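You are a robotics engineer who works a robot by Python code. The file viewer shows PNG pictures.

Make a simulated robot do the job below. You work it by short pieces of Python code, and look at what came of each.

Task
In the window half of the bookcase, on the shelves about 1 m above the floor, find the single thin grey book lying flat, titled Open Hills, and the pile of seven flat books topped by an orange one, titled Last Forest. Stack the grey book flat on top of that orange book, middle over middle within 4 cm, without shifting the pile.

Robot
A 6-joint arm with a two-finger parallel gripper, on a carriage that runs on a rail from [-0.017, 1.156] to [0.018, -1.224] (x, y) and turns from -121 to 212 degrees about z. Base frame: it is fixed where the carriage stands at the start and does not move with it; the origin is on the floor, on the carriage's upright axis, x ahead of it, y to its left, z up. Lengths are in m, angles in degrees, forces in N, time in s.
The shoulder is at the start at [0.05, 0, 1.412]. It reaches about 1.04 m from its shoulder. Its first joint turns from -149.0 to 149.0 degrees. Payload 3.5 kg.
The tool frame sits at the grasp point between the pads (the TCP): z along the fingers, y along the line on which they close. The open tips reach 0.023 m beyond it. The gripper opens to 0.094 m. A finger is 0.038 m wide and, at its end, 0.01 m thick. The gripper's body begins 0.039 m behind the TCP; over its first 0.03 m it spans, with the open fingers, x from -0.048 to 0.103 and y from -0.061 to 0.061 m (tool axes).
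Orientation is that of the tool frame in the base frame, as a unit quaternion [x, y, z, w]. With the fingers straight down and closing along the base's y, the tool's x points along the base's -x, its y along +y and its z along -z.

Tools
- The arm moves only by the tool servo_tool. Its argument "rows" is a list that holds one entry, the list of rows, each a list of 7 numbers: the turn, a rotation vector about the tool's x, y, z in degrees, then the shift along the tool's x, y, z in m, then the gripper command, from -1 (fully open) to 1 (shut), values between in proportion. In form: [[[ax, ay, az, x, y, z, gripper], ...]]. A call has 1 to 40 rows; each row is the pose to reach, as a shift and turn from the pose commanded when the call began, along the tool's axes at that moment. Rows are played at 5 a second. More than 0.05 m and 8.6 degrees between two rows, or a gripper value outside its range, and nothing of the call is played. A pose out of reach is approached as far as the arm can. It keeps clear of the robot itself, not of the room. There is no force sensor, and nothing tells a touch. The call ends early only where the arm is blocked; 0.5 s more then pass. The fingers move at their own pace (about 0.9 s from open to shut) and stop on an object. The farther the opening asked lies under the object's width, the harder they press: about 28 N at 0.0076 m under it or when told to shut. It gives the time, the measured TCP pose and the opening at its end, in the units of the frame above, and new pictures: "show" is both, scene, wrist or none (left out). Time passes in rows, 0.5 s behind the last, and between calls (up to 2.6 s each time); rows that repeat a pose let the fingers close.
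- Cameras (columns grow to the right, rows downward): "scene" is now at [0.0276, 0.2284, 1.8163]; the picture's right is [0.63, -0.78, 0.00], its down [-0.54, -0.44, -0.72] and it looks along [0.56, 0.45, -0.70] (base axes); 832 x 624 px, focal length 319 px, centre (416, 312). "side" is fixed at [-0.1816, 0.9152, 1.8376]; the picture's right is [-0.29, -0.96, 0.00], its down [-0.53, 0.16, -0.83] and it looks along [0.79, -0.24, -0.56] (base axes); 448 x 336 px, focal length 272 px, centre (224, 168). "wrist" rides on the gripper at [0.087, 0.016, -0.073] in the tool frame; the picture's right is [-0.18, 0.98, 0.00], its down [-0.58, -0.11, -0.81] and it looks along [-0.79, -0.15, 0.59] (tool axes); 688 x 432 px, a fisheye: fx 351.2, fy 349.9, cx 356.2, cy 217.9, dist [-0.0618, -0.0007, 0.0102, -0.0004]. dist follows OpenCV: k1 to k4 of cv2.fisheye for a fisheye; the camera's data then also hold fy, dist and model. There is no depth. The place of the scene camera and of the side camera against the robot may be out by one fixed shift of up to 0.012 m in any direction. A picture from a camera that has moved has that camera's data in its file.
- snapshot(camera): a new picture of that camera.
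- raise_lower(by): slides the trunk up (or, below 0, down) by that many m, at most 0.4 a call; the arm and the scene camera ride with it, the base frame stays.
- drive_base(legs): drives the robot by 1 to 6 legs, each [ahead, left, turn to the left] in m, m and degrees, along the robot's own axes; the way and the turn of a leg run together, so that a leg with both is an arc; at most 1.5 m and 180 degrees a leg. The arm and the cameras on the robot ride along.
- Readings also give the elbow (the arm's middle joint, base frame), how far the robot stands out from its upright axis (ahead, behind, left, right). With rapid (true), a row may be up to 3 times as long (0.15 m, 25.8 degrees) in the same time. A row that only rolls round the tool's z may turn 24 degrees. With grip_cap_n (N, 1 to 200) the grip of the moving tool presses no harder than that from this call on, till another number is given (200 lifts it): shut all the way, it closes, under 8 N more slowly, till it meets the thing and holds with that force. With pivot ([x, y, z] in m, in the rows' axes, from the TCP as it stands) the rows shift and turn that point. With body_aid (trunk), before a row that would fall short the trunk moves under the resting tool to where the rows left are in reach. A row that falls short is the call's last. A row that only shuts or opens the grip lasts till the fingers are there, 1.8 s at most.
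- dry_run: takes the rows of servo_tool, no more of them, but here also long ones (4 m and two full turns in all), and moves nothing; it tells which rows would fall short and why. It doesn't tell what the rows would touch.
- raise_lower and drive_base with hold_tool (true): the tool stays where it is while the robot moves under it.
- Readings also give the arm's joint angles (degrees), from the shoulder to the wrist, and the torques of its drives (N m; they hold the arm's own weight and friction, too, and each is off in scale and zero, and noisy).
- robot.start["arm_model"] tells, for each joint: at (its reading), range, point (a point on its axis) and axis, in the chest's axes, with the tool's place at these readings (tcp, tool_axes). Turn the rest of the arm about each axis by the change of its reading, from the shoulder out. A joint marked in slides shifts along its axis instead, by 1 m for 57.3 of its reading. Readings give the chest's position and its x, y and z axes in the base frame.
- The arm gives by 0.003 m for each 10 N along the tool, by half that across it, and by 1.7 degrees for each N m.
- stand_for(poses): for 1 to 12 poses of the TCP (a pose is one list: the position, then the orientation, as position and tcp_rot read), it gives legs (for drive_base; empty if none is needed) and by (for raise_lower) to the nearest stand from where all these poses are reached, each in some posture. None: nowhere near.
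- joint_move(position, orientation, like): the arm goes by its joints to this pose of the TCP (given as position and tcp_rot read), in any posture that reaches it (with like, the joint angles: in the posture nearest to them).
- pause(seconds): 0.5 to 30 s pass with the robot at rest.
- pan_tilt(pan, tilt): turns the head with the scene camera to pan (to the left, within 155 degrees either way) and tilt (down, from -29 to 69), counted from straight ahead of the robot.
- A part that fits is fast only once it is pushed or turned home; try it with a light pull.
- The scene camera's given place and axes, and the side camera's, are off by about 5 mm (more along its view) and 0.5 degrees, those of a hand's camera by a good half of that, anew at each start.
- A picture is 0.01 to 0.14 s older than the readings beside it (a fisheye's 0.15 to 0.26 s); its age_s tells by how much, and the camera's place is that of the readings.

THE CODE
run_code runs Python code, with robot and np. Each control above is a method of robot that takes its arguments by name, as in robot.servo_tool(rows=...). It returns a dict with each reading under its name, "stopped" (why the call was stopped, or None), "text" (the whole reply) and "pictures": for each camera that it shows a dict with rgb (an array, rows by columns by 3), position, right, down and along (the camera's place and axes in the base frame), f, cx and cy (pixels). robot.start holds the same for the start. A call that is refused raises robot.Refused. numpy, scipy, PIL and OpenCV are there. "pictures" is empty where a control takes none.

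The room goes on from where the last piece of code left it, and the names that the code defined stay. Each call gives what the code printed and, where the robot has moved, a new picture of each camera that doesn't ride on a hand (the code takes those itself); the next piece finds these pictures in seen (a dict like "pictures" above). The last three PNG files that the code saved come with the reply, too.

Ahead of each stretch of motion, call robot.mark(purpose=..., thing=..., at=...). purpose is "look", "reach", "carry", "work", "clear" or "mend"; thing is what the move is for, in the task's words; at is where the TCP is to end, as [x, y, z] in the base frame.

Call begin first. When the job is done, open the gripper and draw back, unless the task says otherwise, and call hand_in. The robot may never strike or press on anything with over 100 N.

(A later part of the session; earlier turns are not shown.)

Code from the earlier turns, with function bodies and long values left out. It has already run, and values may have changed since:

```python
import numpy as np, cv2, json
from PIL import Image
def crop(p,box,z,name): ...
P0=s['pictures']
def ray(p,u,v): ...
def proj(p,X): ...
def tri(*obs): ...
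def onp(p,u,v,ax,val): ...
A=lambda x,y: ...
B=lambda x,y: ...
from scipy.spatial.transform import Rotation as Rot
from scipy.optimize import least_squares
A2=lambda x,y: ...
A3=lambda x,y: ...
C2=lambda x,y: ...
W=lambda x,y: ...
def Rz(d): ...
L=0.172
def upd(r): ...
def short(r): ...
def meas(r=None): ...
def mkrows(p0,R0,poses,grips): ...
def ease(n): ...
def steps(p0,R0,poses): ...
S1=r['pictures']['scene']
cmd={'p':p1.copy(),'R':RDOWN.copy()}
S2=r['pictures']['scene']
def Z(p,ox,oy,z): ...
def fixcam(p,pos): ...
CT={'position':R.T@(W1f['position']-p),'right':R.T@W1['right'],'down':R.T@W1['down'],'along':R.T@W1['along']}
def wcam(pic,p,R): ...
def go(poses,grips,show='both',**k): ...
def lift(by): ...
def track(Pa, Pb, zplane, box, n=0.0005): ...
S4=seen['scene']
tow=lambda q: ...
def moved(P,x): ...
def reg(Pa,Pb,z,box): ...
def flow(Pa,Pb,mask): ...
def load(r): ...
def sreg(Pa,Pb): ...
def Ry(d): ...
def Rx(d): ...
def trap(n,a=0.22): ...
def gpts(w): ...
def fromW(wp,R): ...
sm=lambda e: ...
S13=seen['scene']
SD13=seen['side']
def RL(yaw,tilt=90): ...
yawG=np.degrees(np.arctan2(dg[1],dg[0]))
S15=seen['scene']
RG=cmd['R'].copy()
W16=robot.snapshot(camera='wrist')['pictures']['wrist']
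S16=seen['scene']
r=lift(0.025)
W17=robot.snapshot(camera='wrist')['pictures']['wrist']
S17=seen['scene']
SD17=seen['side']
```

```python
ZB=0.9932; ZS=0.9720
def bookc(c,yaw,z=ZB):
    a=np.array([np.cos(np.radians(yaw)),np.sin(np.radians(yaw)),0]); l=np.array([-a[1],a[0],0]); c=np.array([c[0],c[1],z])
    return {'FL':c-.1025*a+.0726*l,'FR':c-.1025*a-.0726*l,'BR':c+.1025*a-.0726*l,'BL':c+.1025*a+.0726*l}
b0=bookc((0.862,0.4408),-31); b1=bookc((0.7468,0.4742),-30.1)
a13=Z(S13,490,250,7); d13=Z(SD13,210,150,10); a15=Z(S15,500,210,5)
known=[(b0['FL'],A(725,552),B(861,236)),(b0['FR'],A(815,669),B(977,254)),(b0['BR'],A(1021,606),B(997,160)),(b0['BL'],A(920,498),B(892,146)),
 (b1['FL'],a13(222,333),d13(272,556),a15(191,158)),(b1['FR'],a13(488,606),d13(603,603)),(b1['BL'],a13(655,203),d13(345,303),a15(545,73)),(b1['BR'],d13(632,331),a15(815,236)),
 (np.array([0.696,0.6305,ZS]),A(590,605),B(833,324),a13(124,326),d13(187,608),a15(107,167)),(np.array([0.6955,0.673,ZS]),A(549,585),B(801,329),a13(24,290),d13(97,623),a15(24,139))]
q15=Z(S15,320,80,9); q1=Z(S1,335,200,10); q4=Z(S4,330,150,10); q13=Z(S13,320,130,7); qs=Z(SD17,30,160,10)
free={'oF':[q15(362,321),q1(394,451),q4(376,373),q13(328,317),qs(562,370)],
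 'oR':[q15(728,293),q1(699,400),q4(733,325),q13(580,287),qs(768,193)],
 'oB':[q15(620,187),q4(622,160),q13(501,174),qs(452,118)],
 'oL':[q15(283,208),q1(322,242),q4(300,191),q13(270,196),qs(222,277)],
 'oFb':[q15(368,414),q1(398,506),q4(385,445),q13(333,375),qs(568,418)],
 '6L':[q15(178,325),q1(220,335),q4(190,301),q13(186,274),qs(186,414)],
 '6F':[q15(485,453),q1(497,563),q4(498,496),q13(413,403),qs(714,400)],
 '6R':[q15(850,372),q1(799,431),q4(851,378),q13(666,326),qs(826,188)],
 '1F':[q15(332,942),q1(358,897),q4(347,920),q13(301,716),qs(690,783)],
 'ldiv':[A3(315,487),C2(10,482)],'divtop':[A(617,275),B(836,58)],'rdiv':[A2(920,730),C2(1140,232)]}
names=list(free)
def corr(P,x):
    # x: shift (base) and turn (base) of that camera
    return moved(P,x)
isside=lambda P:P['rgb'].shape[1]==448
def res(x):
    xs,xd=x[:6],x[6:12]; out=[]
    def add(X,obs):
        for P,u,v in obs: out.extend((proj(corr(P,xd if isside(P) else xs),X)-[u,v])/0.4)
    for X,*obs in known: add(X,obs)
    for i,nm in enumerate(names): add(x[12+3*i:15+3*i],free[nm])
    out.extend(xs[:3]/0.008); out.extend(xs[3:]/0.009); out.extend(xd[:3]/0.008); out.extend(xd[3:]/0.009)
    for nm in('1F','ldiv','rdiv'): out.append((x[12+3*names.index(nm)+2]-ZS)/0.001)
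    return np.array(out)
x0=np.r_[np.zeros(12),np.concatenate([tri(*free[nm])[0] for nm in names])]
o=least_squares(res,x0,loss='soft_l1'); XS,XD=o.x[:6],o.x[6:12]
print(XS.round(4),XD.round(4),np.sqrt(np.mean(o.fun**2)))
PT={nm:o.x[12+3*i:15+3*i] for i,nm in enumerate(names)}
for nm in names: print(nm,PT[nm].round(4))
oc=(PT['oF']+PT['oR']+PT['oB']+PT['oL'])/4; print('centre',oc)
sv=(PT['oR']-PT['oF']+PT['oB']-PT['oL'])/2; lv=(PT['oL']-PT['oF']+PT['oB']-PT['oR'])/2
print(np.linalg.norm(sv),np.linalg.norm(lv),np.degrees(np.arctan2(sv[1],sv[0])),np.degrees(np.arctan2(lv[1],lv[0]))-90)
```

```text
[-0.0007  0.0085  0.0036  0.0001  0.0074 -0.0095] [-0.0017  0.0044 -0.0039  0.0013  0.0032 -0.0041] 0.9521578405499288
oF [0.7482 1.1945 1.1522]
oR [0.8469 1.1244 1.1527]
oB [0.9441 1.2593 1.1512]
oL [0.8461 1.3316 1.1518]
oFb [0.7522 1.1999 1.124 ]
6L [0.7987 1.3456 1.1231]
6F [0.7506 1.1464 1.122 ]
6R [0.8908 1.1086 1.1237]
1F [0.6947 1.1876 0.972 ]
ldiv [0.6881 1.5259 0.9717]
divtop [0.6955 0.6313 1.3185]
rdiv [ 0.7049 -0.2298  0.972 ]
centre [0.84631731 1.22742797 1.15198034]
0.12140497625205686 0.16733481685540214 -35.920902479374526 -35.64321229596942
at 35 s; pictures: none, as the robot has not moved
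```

```python
robot.mark(purpose='carry',thing='grey book Open Hills',at=[0.475,0.375,1.19])
r=lift(0.186); load(r)
cb=np.array([0.7468,0.4742,0.983]); pg=np.array([0.652,0.466,0.983])
BK=np.array([RG.T@(np.r_[v[:2],0.983]-pg) for v in b1.values()]); BC=RG.T@(cb-pg); print(BK.round(3),BC.round(4))
w0=cmd['p']-L*cmd['R'][:,2]; print(w0)
w1=np.array([0.336,0.475,w0[2]])
n=14; E=trap(n,0.3)
poses=[fromW(w0+(w1-w0)*e,RL(yawG+(-35.8-yawG)*e)) for e in E]
for p,R in poses[::2]+poses[-1:]: print((p+BK@R.T)[:,:2].round(3).tolist())
r=go(poses,1); load(r)
```

```text
t 38.0 pos [0.6531, 0.466, 1.1924] q [-0.522, 0.476, -0.476, 0.523] w 0.0209 stopped None
  J [-32.0, 0.0, 3.2, 3.2, -90.2, -26.6, 0.3] T [0.1, -0.01, 0.2, 0.18, -1.07, -0.03, -0.01] chest [-0.0026, 0.1786, 1.1924] base [-0.0006, 0.1816, -0.0]
  pitch [0.0003, 0.0001, 1.0] trunk [-0.718, 0.252]
[[-0.118  0.     0.053]
 [ 0.     0.    -0.03 ]
 [ 0.119 -0.     0.137]
 [ 0.    -0.     0.221]] [ 0.0004 -0.      0.0952]
[0.4809211  0.44991874 1.1942    ]
[[0.694, 0.586], [0.62, 0.461], [0.797, 0.357], [0.871, 0.482]]
[[0.689, 0.574], [0.607, 0.454], [0.775, 0.338], [0.858, 0.457]]
[[0.676, 0.547], [0.578, 0.44], [0.73, 0.302], [0.828, 0.409]]
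[[0.657, 0.517], [0.545, 0.425], [0.675, 0.266], [0.787, 0.358]]
[[0.633, 0.485], [0.508, 0.41], [0.614, 0.235], [0.738, 0.309]]
[[0.606, 0.456], [0.472, 0.398], [0.554, 0.21], [0.687, 0.268]]
[[0.59, 0.441], [0.453, 0.393], [0.521, 0.199], [0.658, 0.247]]
[[0.588, 0.439], [0.451, 0.392], [0.517, 0.198], [0.654, 0.245]]
steps (np.float64(0.0219483370866372), np.float64(4.1846594361029075))
every row is in reach
t 41.3 pos [0.4755, 0.3761, 1.192] q [-0.321, 0.631, -0.629, 0.321] w 0.0209 stopped None
  J [-45.9, 0.0, 0.4, 0.4, -89.9, -81.9, 0.1] T [-0.47, 0.0, -0.83, -0.71, -2.27, -0.05, -0.07] chest [-0.0028, 0.1785, 1.1928] base [-0.0006, 0.1816, -0.0]
  pitch [0.0002, 0.0, 1.0] trunk [-0.718, 0.252]
at 41 s; pictures: scene, side
```

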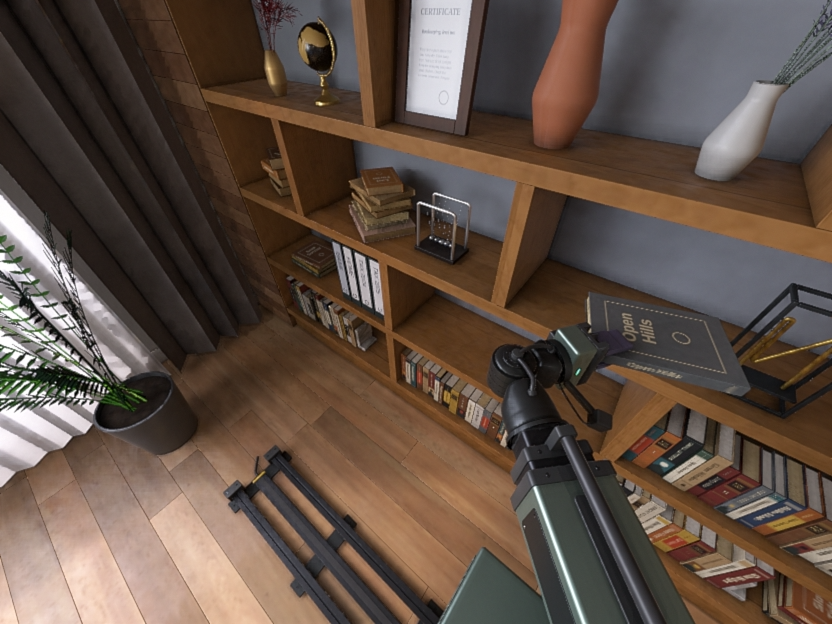

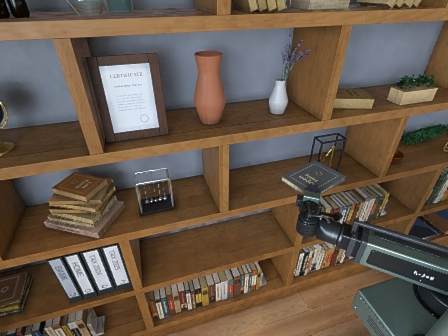

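```python
robot.mark(purpose='carry',thing='grey book Open Hills',at=[0.462,1.286,1.192])
r=upd(robot.drive_base(legs=[[-0.0134,0.91,0]])); short(r); load(r)
```

```text
t 46.2 pos [0.4607, 1.3049, 1.1925] q [-0.326, 0.628, -0.627, 0.326] w 0.0209 stopped None
  J [-45.8, 0.0, 0.4, 0.4, -89.9, -81.7, 0.1] T [0.08, -0.03, 0.2, 0.12, -2.22, 0.08, -0.04] chest [-0.0157, 1.1026, 1.1917] base [-0.0182, 1.1052, 1.1]
  pitch [0.0002, -0.0001, 1.0] trunk [-0.717, 0.253]
at 46 s; pictures: scene, side
```

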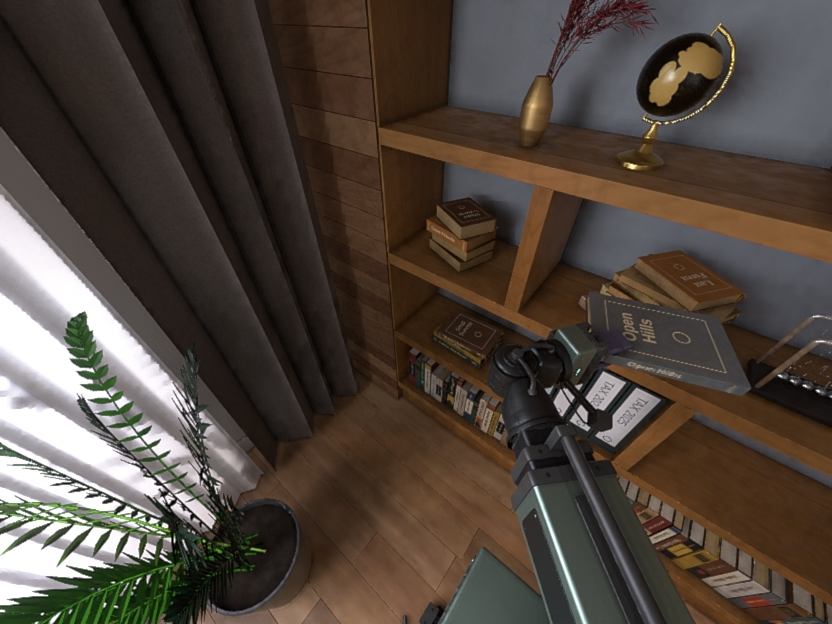

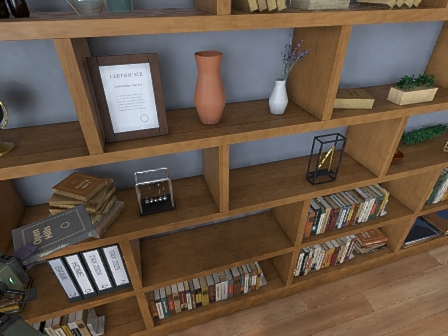

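```python
S18=seen['scene']; SD18=seen['side']; W18=robot.snapshot(camera='wrist')['pictures']['wrist']; p18,R18=meas()
u=proj(moved(S18,XS),oc); print(u)
crop(S18,(570,220,810,420),5,'a.png'); crop(W18,(0,0,688,432),2,'b.png'); crop(SD18,(0,150,160,300),7,'c.png')
```

```text
[688.17400731 273.67469907]
at 46 s; pictures: a.png, b.png, c.png
```

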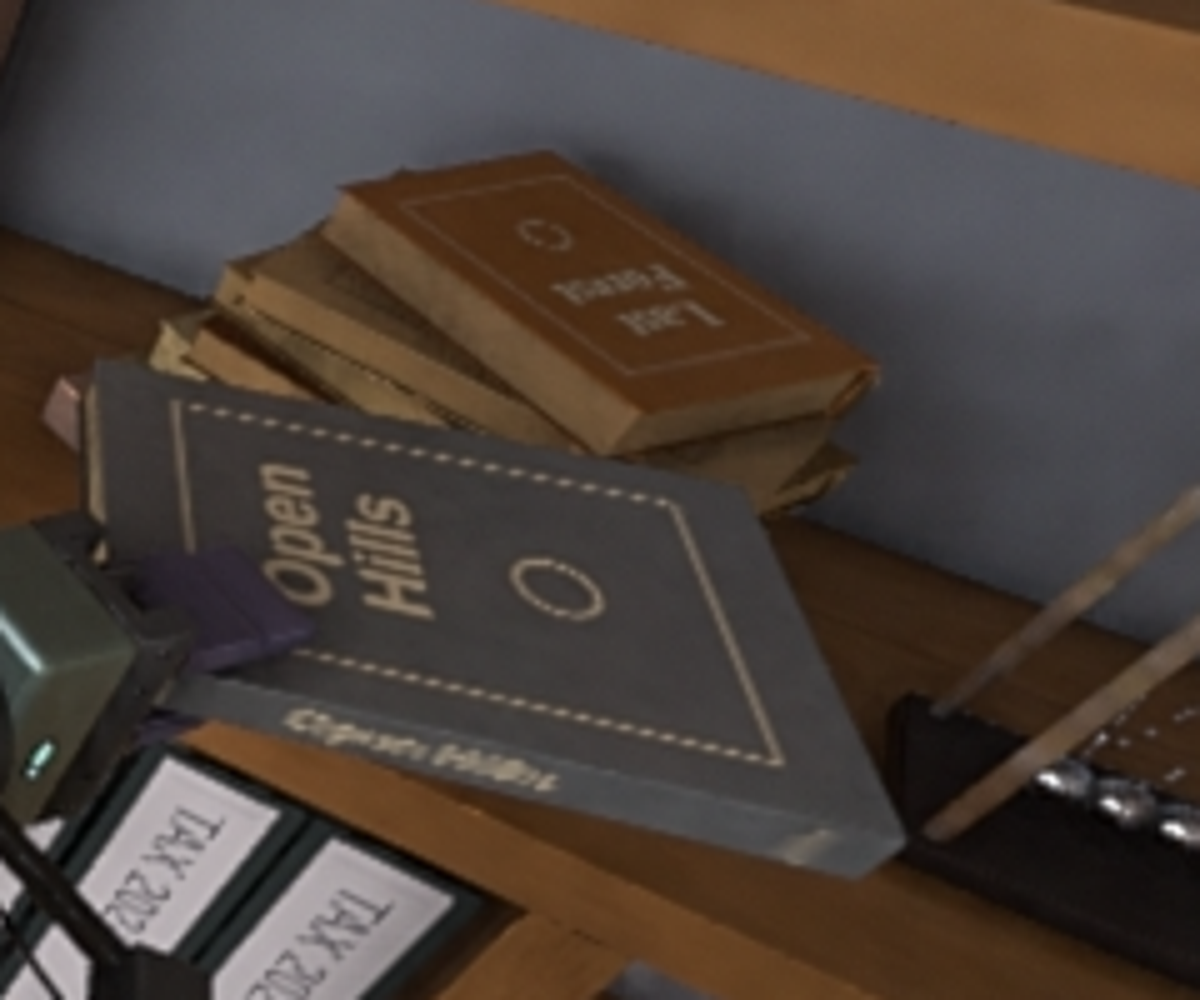

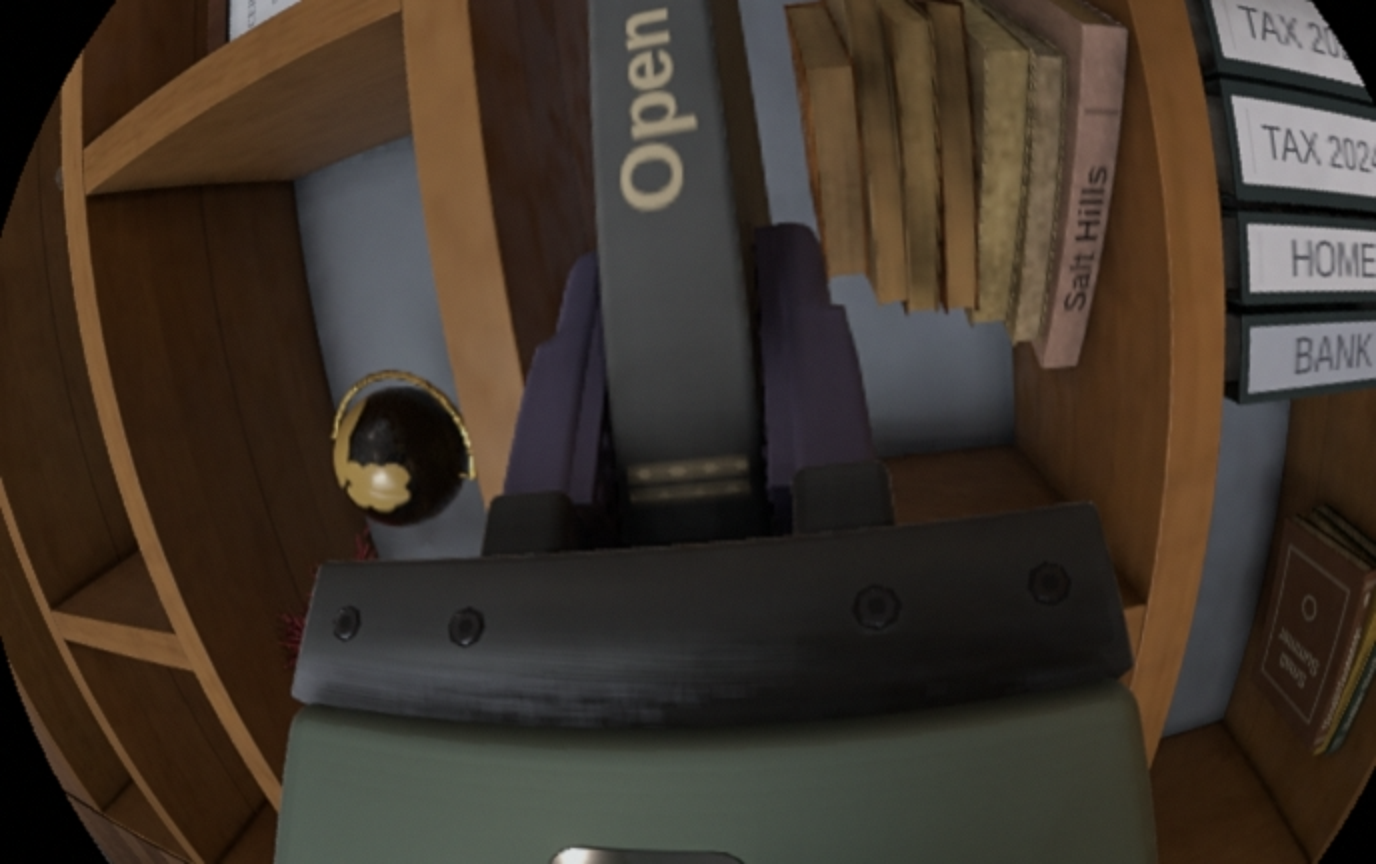

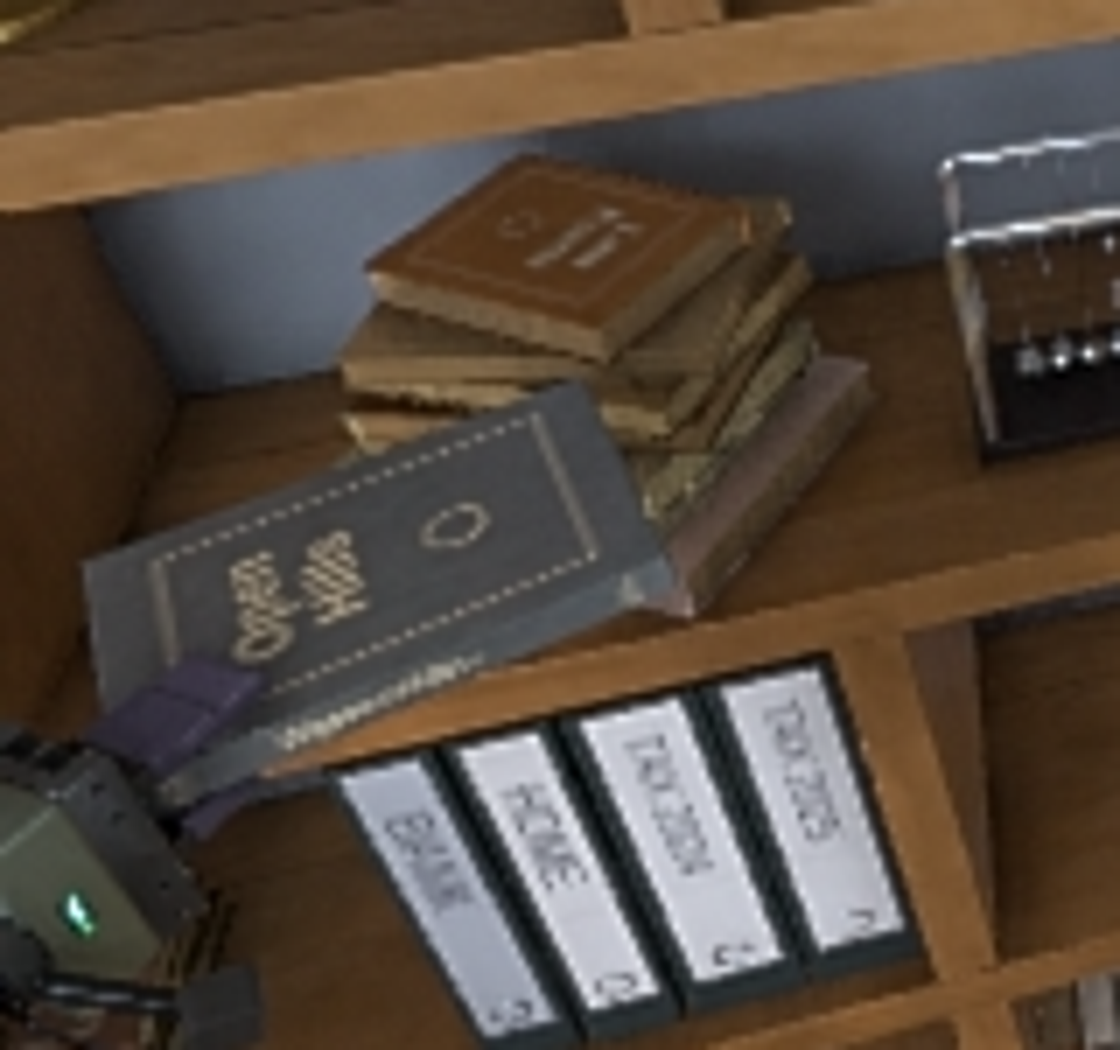

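```python
S18c=moved(S18,XS); SD18c=moved(SD18,XD); W18c=wcam(W18,p18,R18)
a18=Z(S18c,570,220,5); d18=Z(SD18c,0,150,7); f18=Z(W18c,0,0,2)
O={'oF':tri(a18(641,413),d18(602,330),f18(806,68)),'oR':tri(a18(877,367),d18(747,202),f18(786,5)),'oB':tri(a18(551,149),d18(524,151)),'oL':tri(a18(338,188),d18(364,267))}
for k,v in O.items(): print(k,v,PT[k].round(4),'wrist-z',)
for nm,uv in [('oF',(806,68)),('oR',(786,5)),('oFb',(851,64)),('1F',(1127,29))]:
    o_,d_=ray(*f18(*uv)); X=PT[nm]; t_=(X-o_)@d_; print(nm,(o_+t_*d_-X).round(4))
held=p18+BK@R18.T+[0,0,0.0105]
for nm,X,obs in [('FL',held[0],(a18(97,358),d18(83,563))),('BR',held[2],(a18(905,838),d18(672,572))),('BL',held[3],(a18(742,486),d18(580,380)))]: print(nm,X.round(4),tri(*obs))
print(Rot.from_matrix(R18@RL(-34.7).T).as_rotvec(degrees=True))
```

```text
oF (array([0.746 , 1.1954, 1.153 ]), [0.0021, 0.0008, 0.0015]) [0.7482 1.1945 1.1522] wrist-z
oR (array([0.8448, 1.1232, 1.1533]), [0.0015, 0.0015, 0.0007]) [0.8469 1.1244 1.1527] wrist-z
oB (array([0.9447, 1.2598, 1.1537]), [0.0004, 0.0004]) [0.9441 1.2593 1.1512] wrist-z
oL (array([0.8501, 1.3336, 1.1497]), [0.0004, 0.0004]) [0.8461 1.3316 1.1518] wrist-z
oF [-0.0001 -0.001   0.001 ]
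oR [-0.0007 -0.0024  0.0006]
oFb [-0.001  -0.0069  0.0031]
1F [-0.0001 -0.0042  0.0018]
FL [0.5723 1.3707 1.203 ] (array([0.575 , 1.3779, 1.2008]), [0.0002, 0.0002])
BR [0.5043 1.1289 1.2028] (array([0.4989, 1.1292, 1.2004]), [0.0039, 0.0039])
BL [0.6411 1.1776 1.2027] (array([0.64  , 1.181 , 1.2033]), [0.0009, 0.0009])
[ 0.07177275  0.03760167 -0.39426918]
at 46 s; pictures: none, as the robot has not moved
```

```python
oc=np.array([0.846,1.2277,1.1525])
cmd['p']=np.array([0.4607,1.3049,1.1925]); cmd['R']=RL(-35.0)
RP=RL(-35.8); pT=oc-(BC[2]+0.004)*RP[:,2]; pT[2]=cmd['p'][2]; print(pT)
p0=cmd['p'].copy()
robot.mark(purpose='carry',thing='grey book Open Hills',at=[round(pT[0],3),round(pT[1],3),1.163])
r=go([(p0+(pT-p0)*e,RL(-35.0-0.8*e)) for e in ease(14)],1); load(r)
```

```text
[0.76558063 1.28570028 1.1925    ]
steps (np.float64(0.03250783369684745), np.float64(0.08513119533527913))
every row is in reach
t 49.7 pos [0.7645, 1.2869, 1.1893] q [-0.32, 0.63, -0.629, 0.324] w 0.0209 stopped None
  J [-24.8, 0.0, 7.3, 7.3, -90.0, -61.6, 0.4] T [-0.21, -0.02, -0.08, -0.04, -1.99, 0.01, -0.05] chest [-0.0149, 1.1032, 1.1911] base [-0.0182, 1.1055, 1.1]
  pitch [0.0003, 0.0001, 1.0] trunk [-0.717, 0.253]
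at 50 s; pictures: scene, side
```

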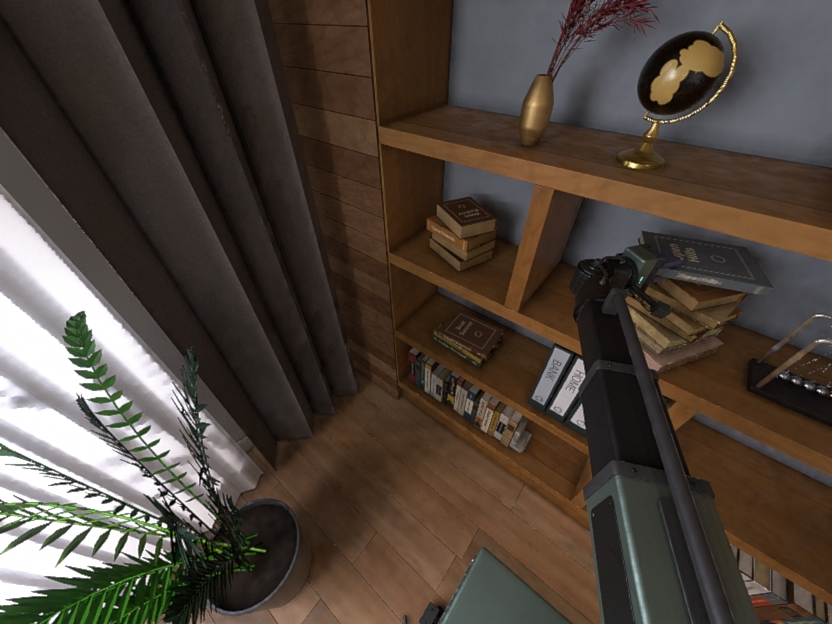

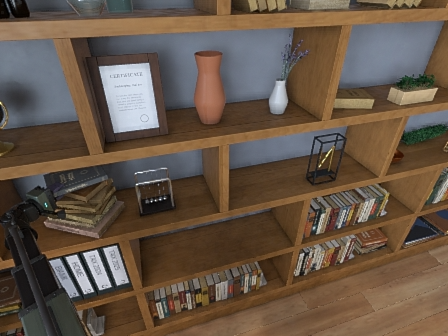

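```python
S19=seen['scene']; SD19=seen['side']; W19=robot.snapshot(camera='wrist')['pictures']['wrist']; p19,R19=meas()
W19c=wcam(W19,p19,R19)
im=cv2.resize(W19['rgb'],None,fx=2,fy=2,interpolation=cv2.INTER_CUBIC)
im=(255*(im/255.)**0.7).astype('u1')
for a_,b_ in [('oF','oL'),('6L','6F')]:
    for t_ in np.linspace(0,1,25):
        u=(proj(W19c,PT[a_]*(1-t_)+PT[b_]*t_)+.5)*2; cv2.circle(im,(int(u[0]),int(u[1])),2,(0,255,0),-1)
Image.fromarray(im).save('a.png')
crop(S19,(600,200,800,360),6,'b.png'); crop(SD19,(10,145,150,265),8,'c.png')
print(Rot.from_matrix(R19@RP.T).as_rotvec(degrees=True))
```

```text
[ 0.21979044 -0.25162901 -0.01896083]
at 50 s; pictures: a.png, b.png, c.png
```

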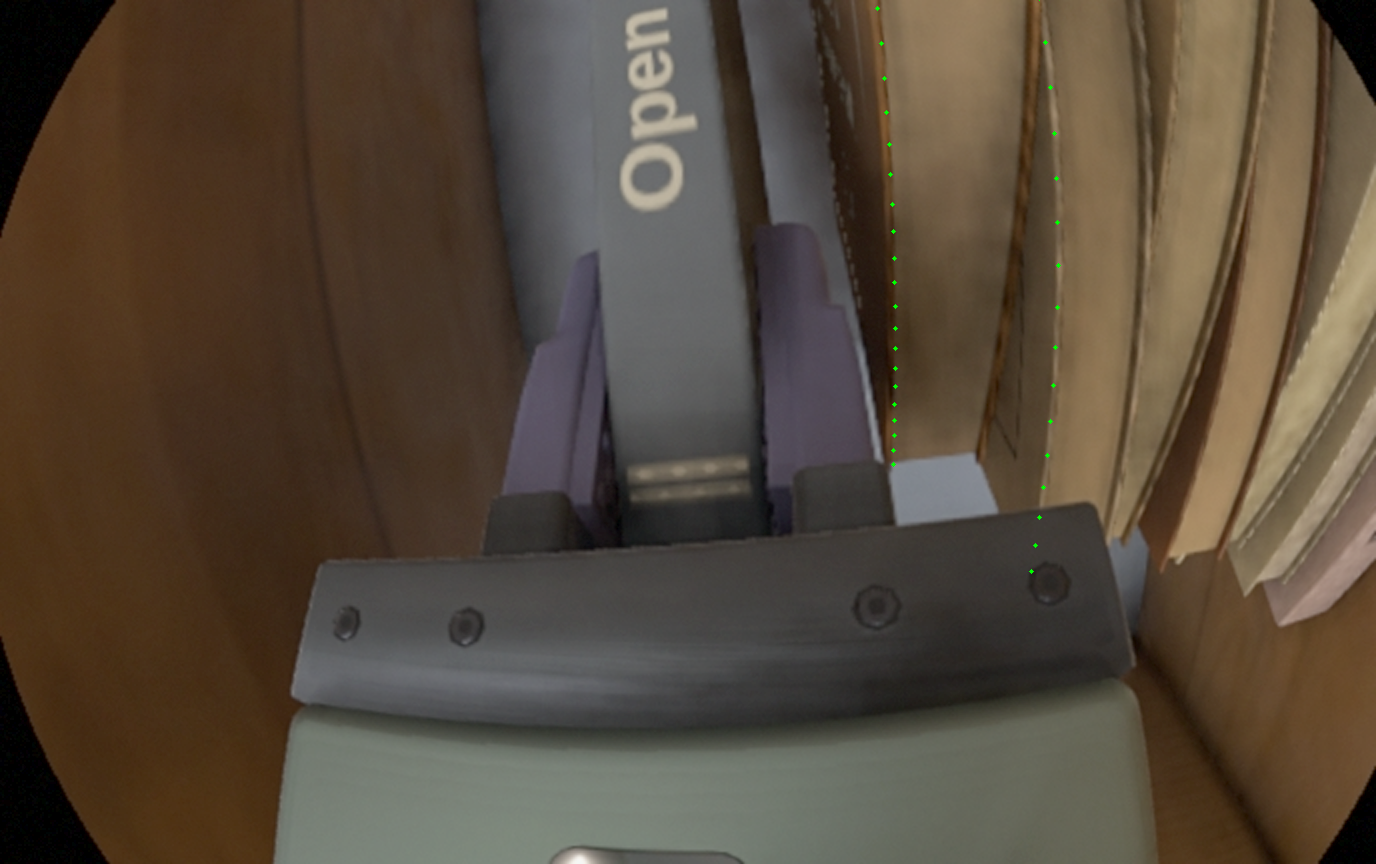

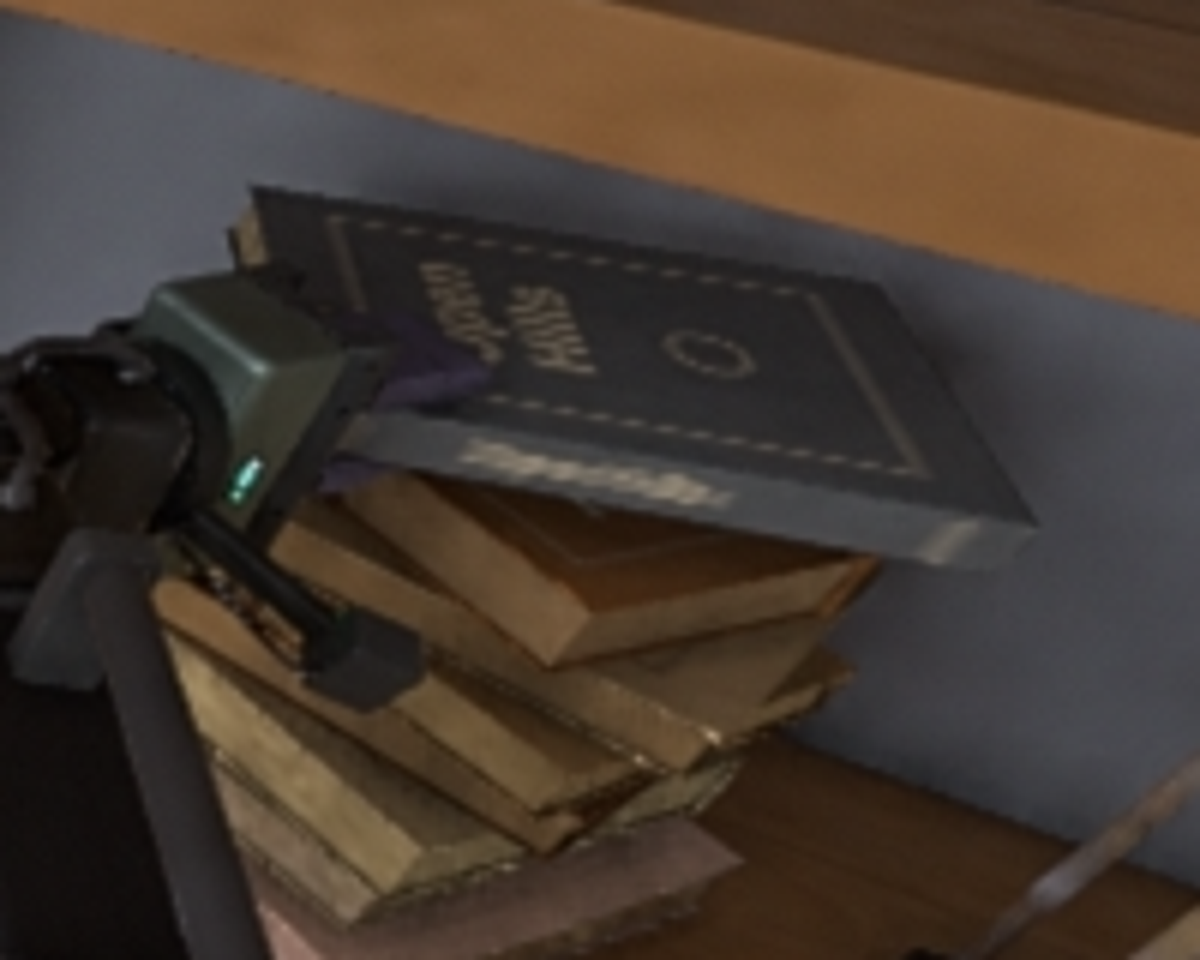

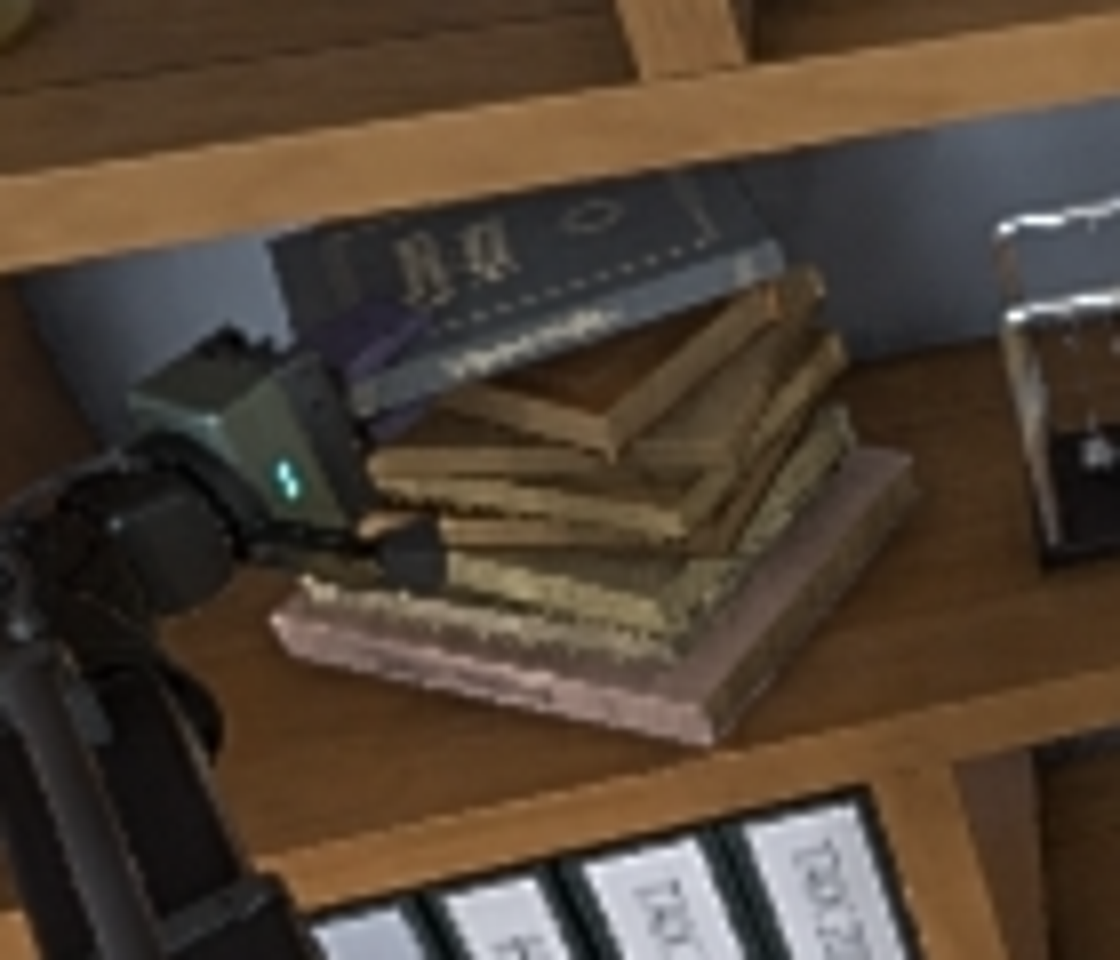

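```python
ft=Z(CT,0,0,2)
def hitplane(obs,P0_,n_):
    o_,d_=ray(*obs); return o_+d_*((P0_-o_)@n_)/(d_@n_)
sp=BK[2]-BK[1]; nsp=np.array([sp[2],0,-sp[0]]); nsp/=np.linalg.norm(nsp)
g19=cv2.cvtColor(W19['rgb'],cv2.COLOR_RGB2GRAY).astype(float)
for v in (5,40,80,105,140,180):
    row=g19[v-2:v+3].mean(0); gr=np.gradient(row)
    ub=350+np.argmin(gr[350:378]); uo=425+np.argmax(gr[425:455])
    print(v,ub,uo,'spine bottom',hitplane((CT,ub,v),BK[1],nsp).round(4),'orange edge',hitplane((CT,uo,v),R19.T@(PT['oF']-p19),np.array([0,0,1.])).round(4))
print('spine top',[hitplane(ft(*q),BK[1],nsp).round(4) for q in [(598,260),(607,400)]], R19.T@(PT['oF']-p19))
crop(W19,(280,0,480,260),4,'a.png')
```

```text
5 355 440 spine bottom [0.0519 0.0098 0.0422] orange edge [0.0489 0.0375 0.0408]
40 360 443 spine bottom [0.0433 0.0098 0.03  ] orange edge [0.0349 0.0376 0.0408]
80 364 446 spine bottom [0.0349 0.0093 0.0182] orange edge [0.0175 0.0378 0.0408]
105 367 442 spine bottom [0.0302 0.0093 0.0115] orange edge [0.0056 0.0358 0.0408]
140 372 447 spine bottom [0.024  0.0095 0.0028] orange edge [-0.0135  0.0376  0.0408]
180 375 429 spine bottom [ 0.0174  0.009  -0.0065] orange edge [-0.0383  0.0288  0.0408]
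spine top [array([ 0.0278, -0.0115,  0.0081]), array([ 0.0157, -0.0119, -0.0089])] [0.08464708 0.03664507 0.04084163]
at 50 s; pictures: a.png
```

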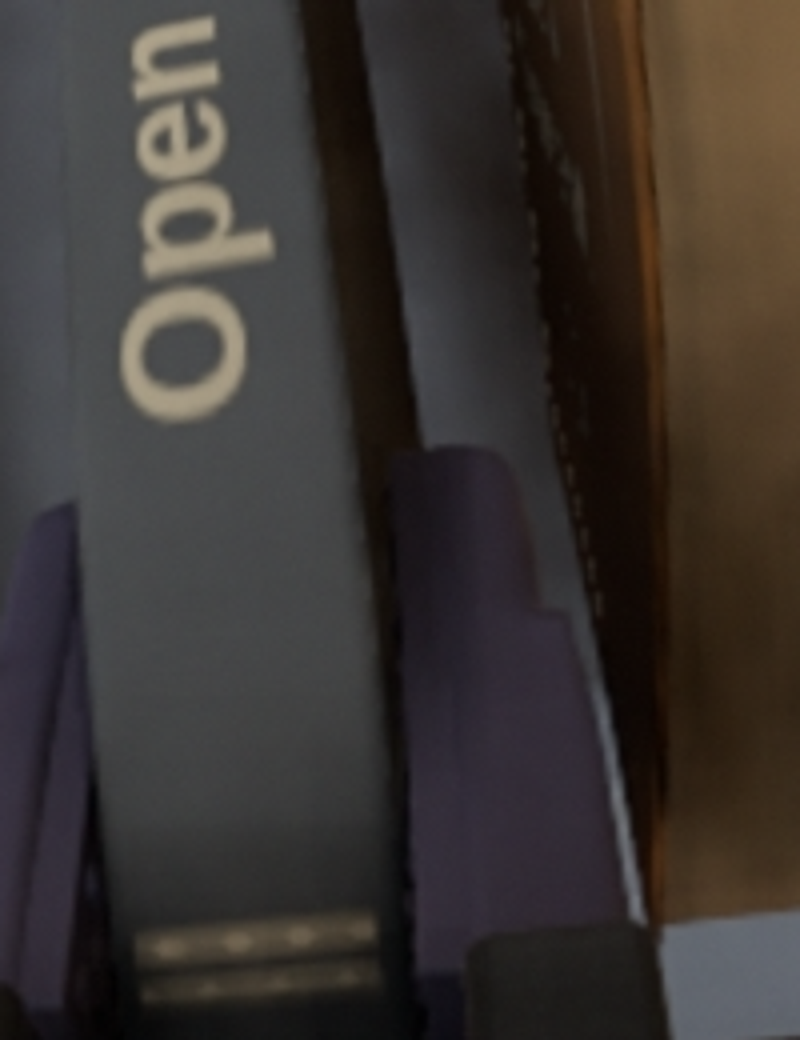

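```python
robot.mark(purpose='carry',thing='grey book Open Hills',at=[0.765,1.286,1.163])
r=lift(-0.0265); load(r)
```

```text
t 50.7 pos [0.7643, 1.2867, 1.1649] q [0.321, -0.629, 0.63, -0.323] w 0.0209 stopped None
  J [-24.8, 0.0, 7.3, 7.3, -90.2, -61.6, 0.1] T [-0.2, -0.01, -0.03, 0.02, -1.5, 0.0, -0.03] chest [-0.0147, 1.1031, 1.1646] base [-0.0182, 1.1055, 1.1]
  pitch [0.0002, 0.0, 1.0] trunk [-0.691, 0.279]
at 51 s; pictures: scene, side
```

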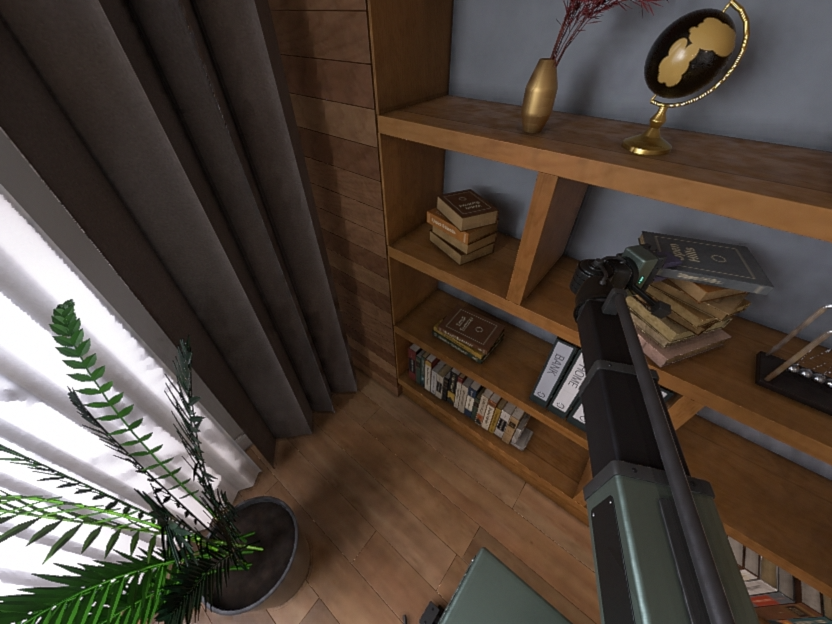

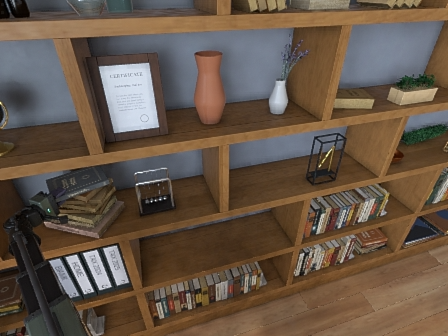

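```python
W20=robot.snapshot(camera='wrist')['pictures']['wrist']
im=cv2.resize(W20['rgb'][0:300,260:540],None,fx=4,fy=4,interpolation=cv2.INTER_CUBIC)
Image.fromarray((255*(im/255.)**0.7).astype('u1')).save('a.png')
```

```text
at 51 s; pictures: a.png
```

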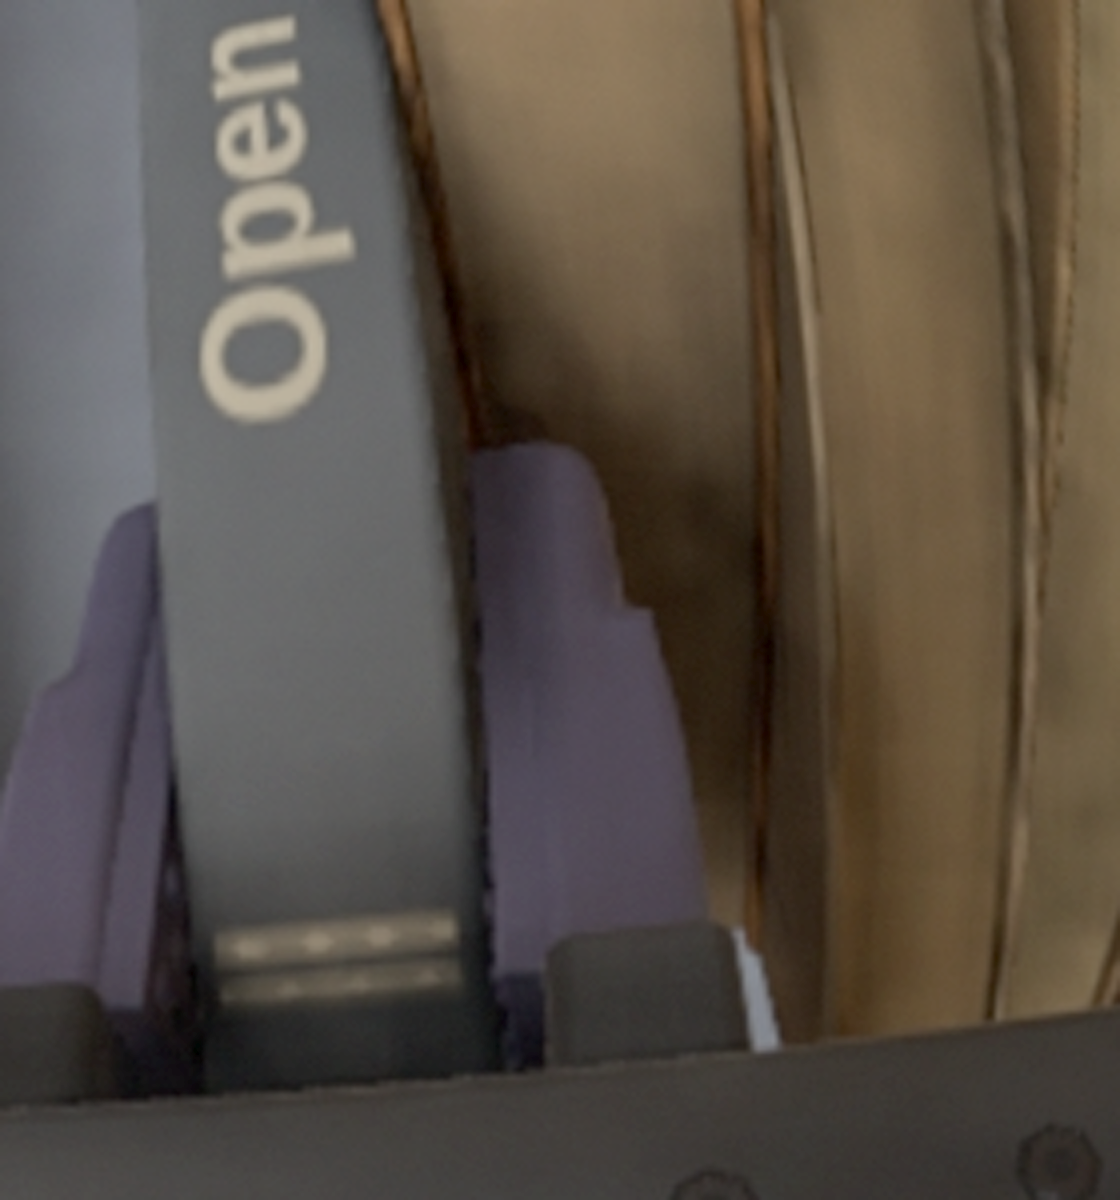

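```python
p0=cmd['p'].copy(); zt=RP[:,2]
g34=1-2*0.034/0.094
a_=p0-0.065*zt; b_=p0-0.11*zt; c_=np.array([0.585,1.345,p0[2]])
pts=np.array([p0+(a_-p0)*t for t in np.linspace(0,1,30)]+[(1-t)**2*a_+2*t*(1-t)*b_+t*t*c_ for t in np.linspace(0,1,60)[1:]])
sl=np.r_[0,np.cumsum(np.linalg.norm(np.diff(pts,axis=0),axis=1))]
S_=ease(12)*sl[-1]
path=[np.array([np.interp(s_,sl,pts[:,k]) for k in range(3)]) for s_ in S_]
poses=[(p0,RP)]*2+[(p,RP) for p in path]
grips=[g34]*2+[g34+(-1-g34)*float(np.clip((s_-0.095)/0.07,0,1)) for s_ in S_]
print(np.round(S_,3),np.round(grips,2))
robot.mark(purpose='clear',thing='grey book Open Hills',at=[0.585,1.345,1.164])
r=go(poses,grips); load(r)
```

```text
[0.004 0.015 0.031 0.051 0.074 0.098 0.123 0.146 0.166 0.182 0.193 0.197] [ 0.28  0.28  0.28  0.28  0.28  0.28  0.28  0.21 -0.23 -0.65 -1.   -1.
 -1.   -1.  ]
steps (np.float64(0.02435533989832033), np.float64(0.0))
every row is in reach
t 54.8 pos [0.5831, 1.3473, 1.1666] q [-0.321, 0.631, -0.629, 0.321] w 0.0934 stopped None
  J [-39.1, 0.0, 3.8, 3.8, -89.9, -75.8, 0.1] T [-0.07, -0.03, -0.04, 0.05, -1.07, 0.01, -0.03] chest [-0.0151, 1.1028, 1.1663] base [-0.0182, 1.1055, 1.1]
  pitch [0.0, 0.0, 1.0] trunk [-0.691, 0.279]
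at 55 s; pictures: scene, side
```

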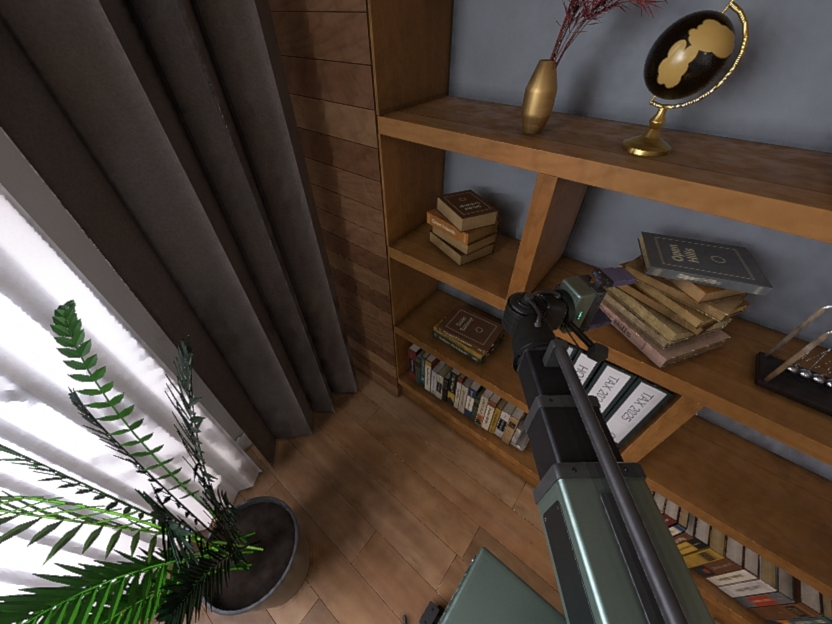

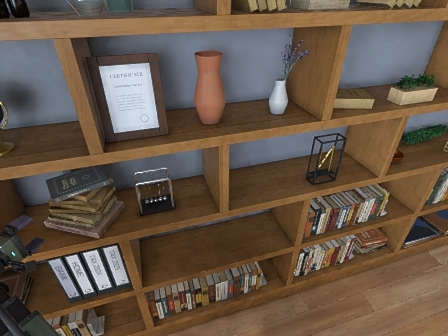

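```python
S21=seen['scene']; SD21=seen['side']; W21=robot.snapshot(camera='wrist')['pictures']['wrist']; p21,R21=meas()
crop(S21,(600,200,800,380),6,'a.png'); crop(W21,(0,0,688,432),2,'b.png')
Image.fromarray(np.hstack([P0['side']['rgb'][150:250,30:180],SD21['rgb'][150:250,30:180]])).resize((1800,600),Image.BICUBIC).save('c.png')
```

```text
at 55 s; pictures: a.png, b.png, c.png
```

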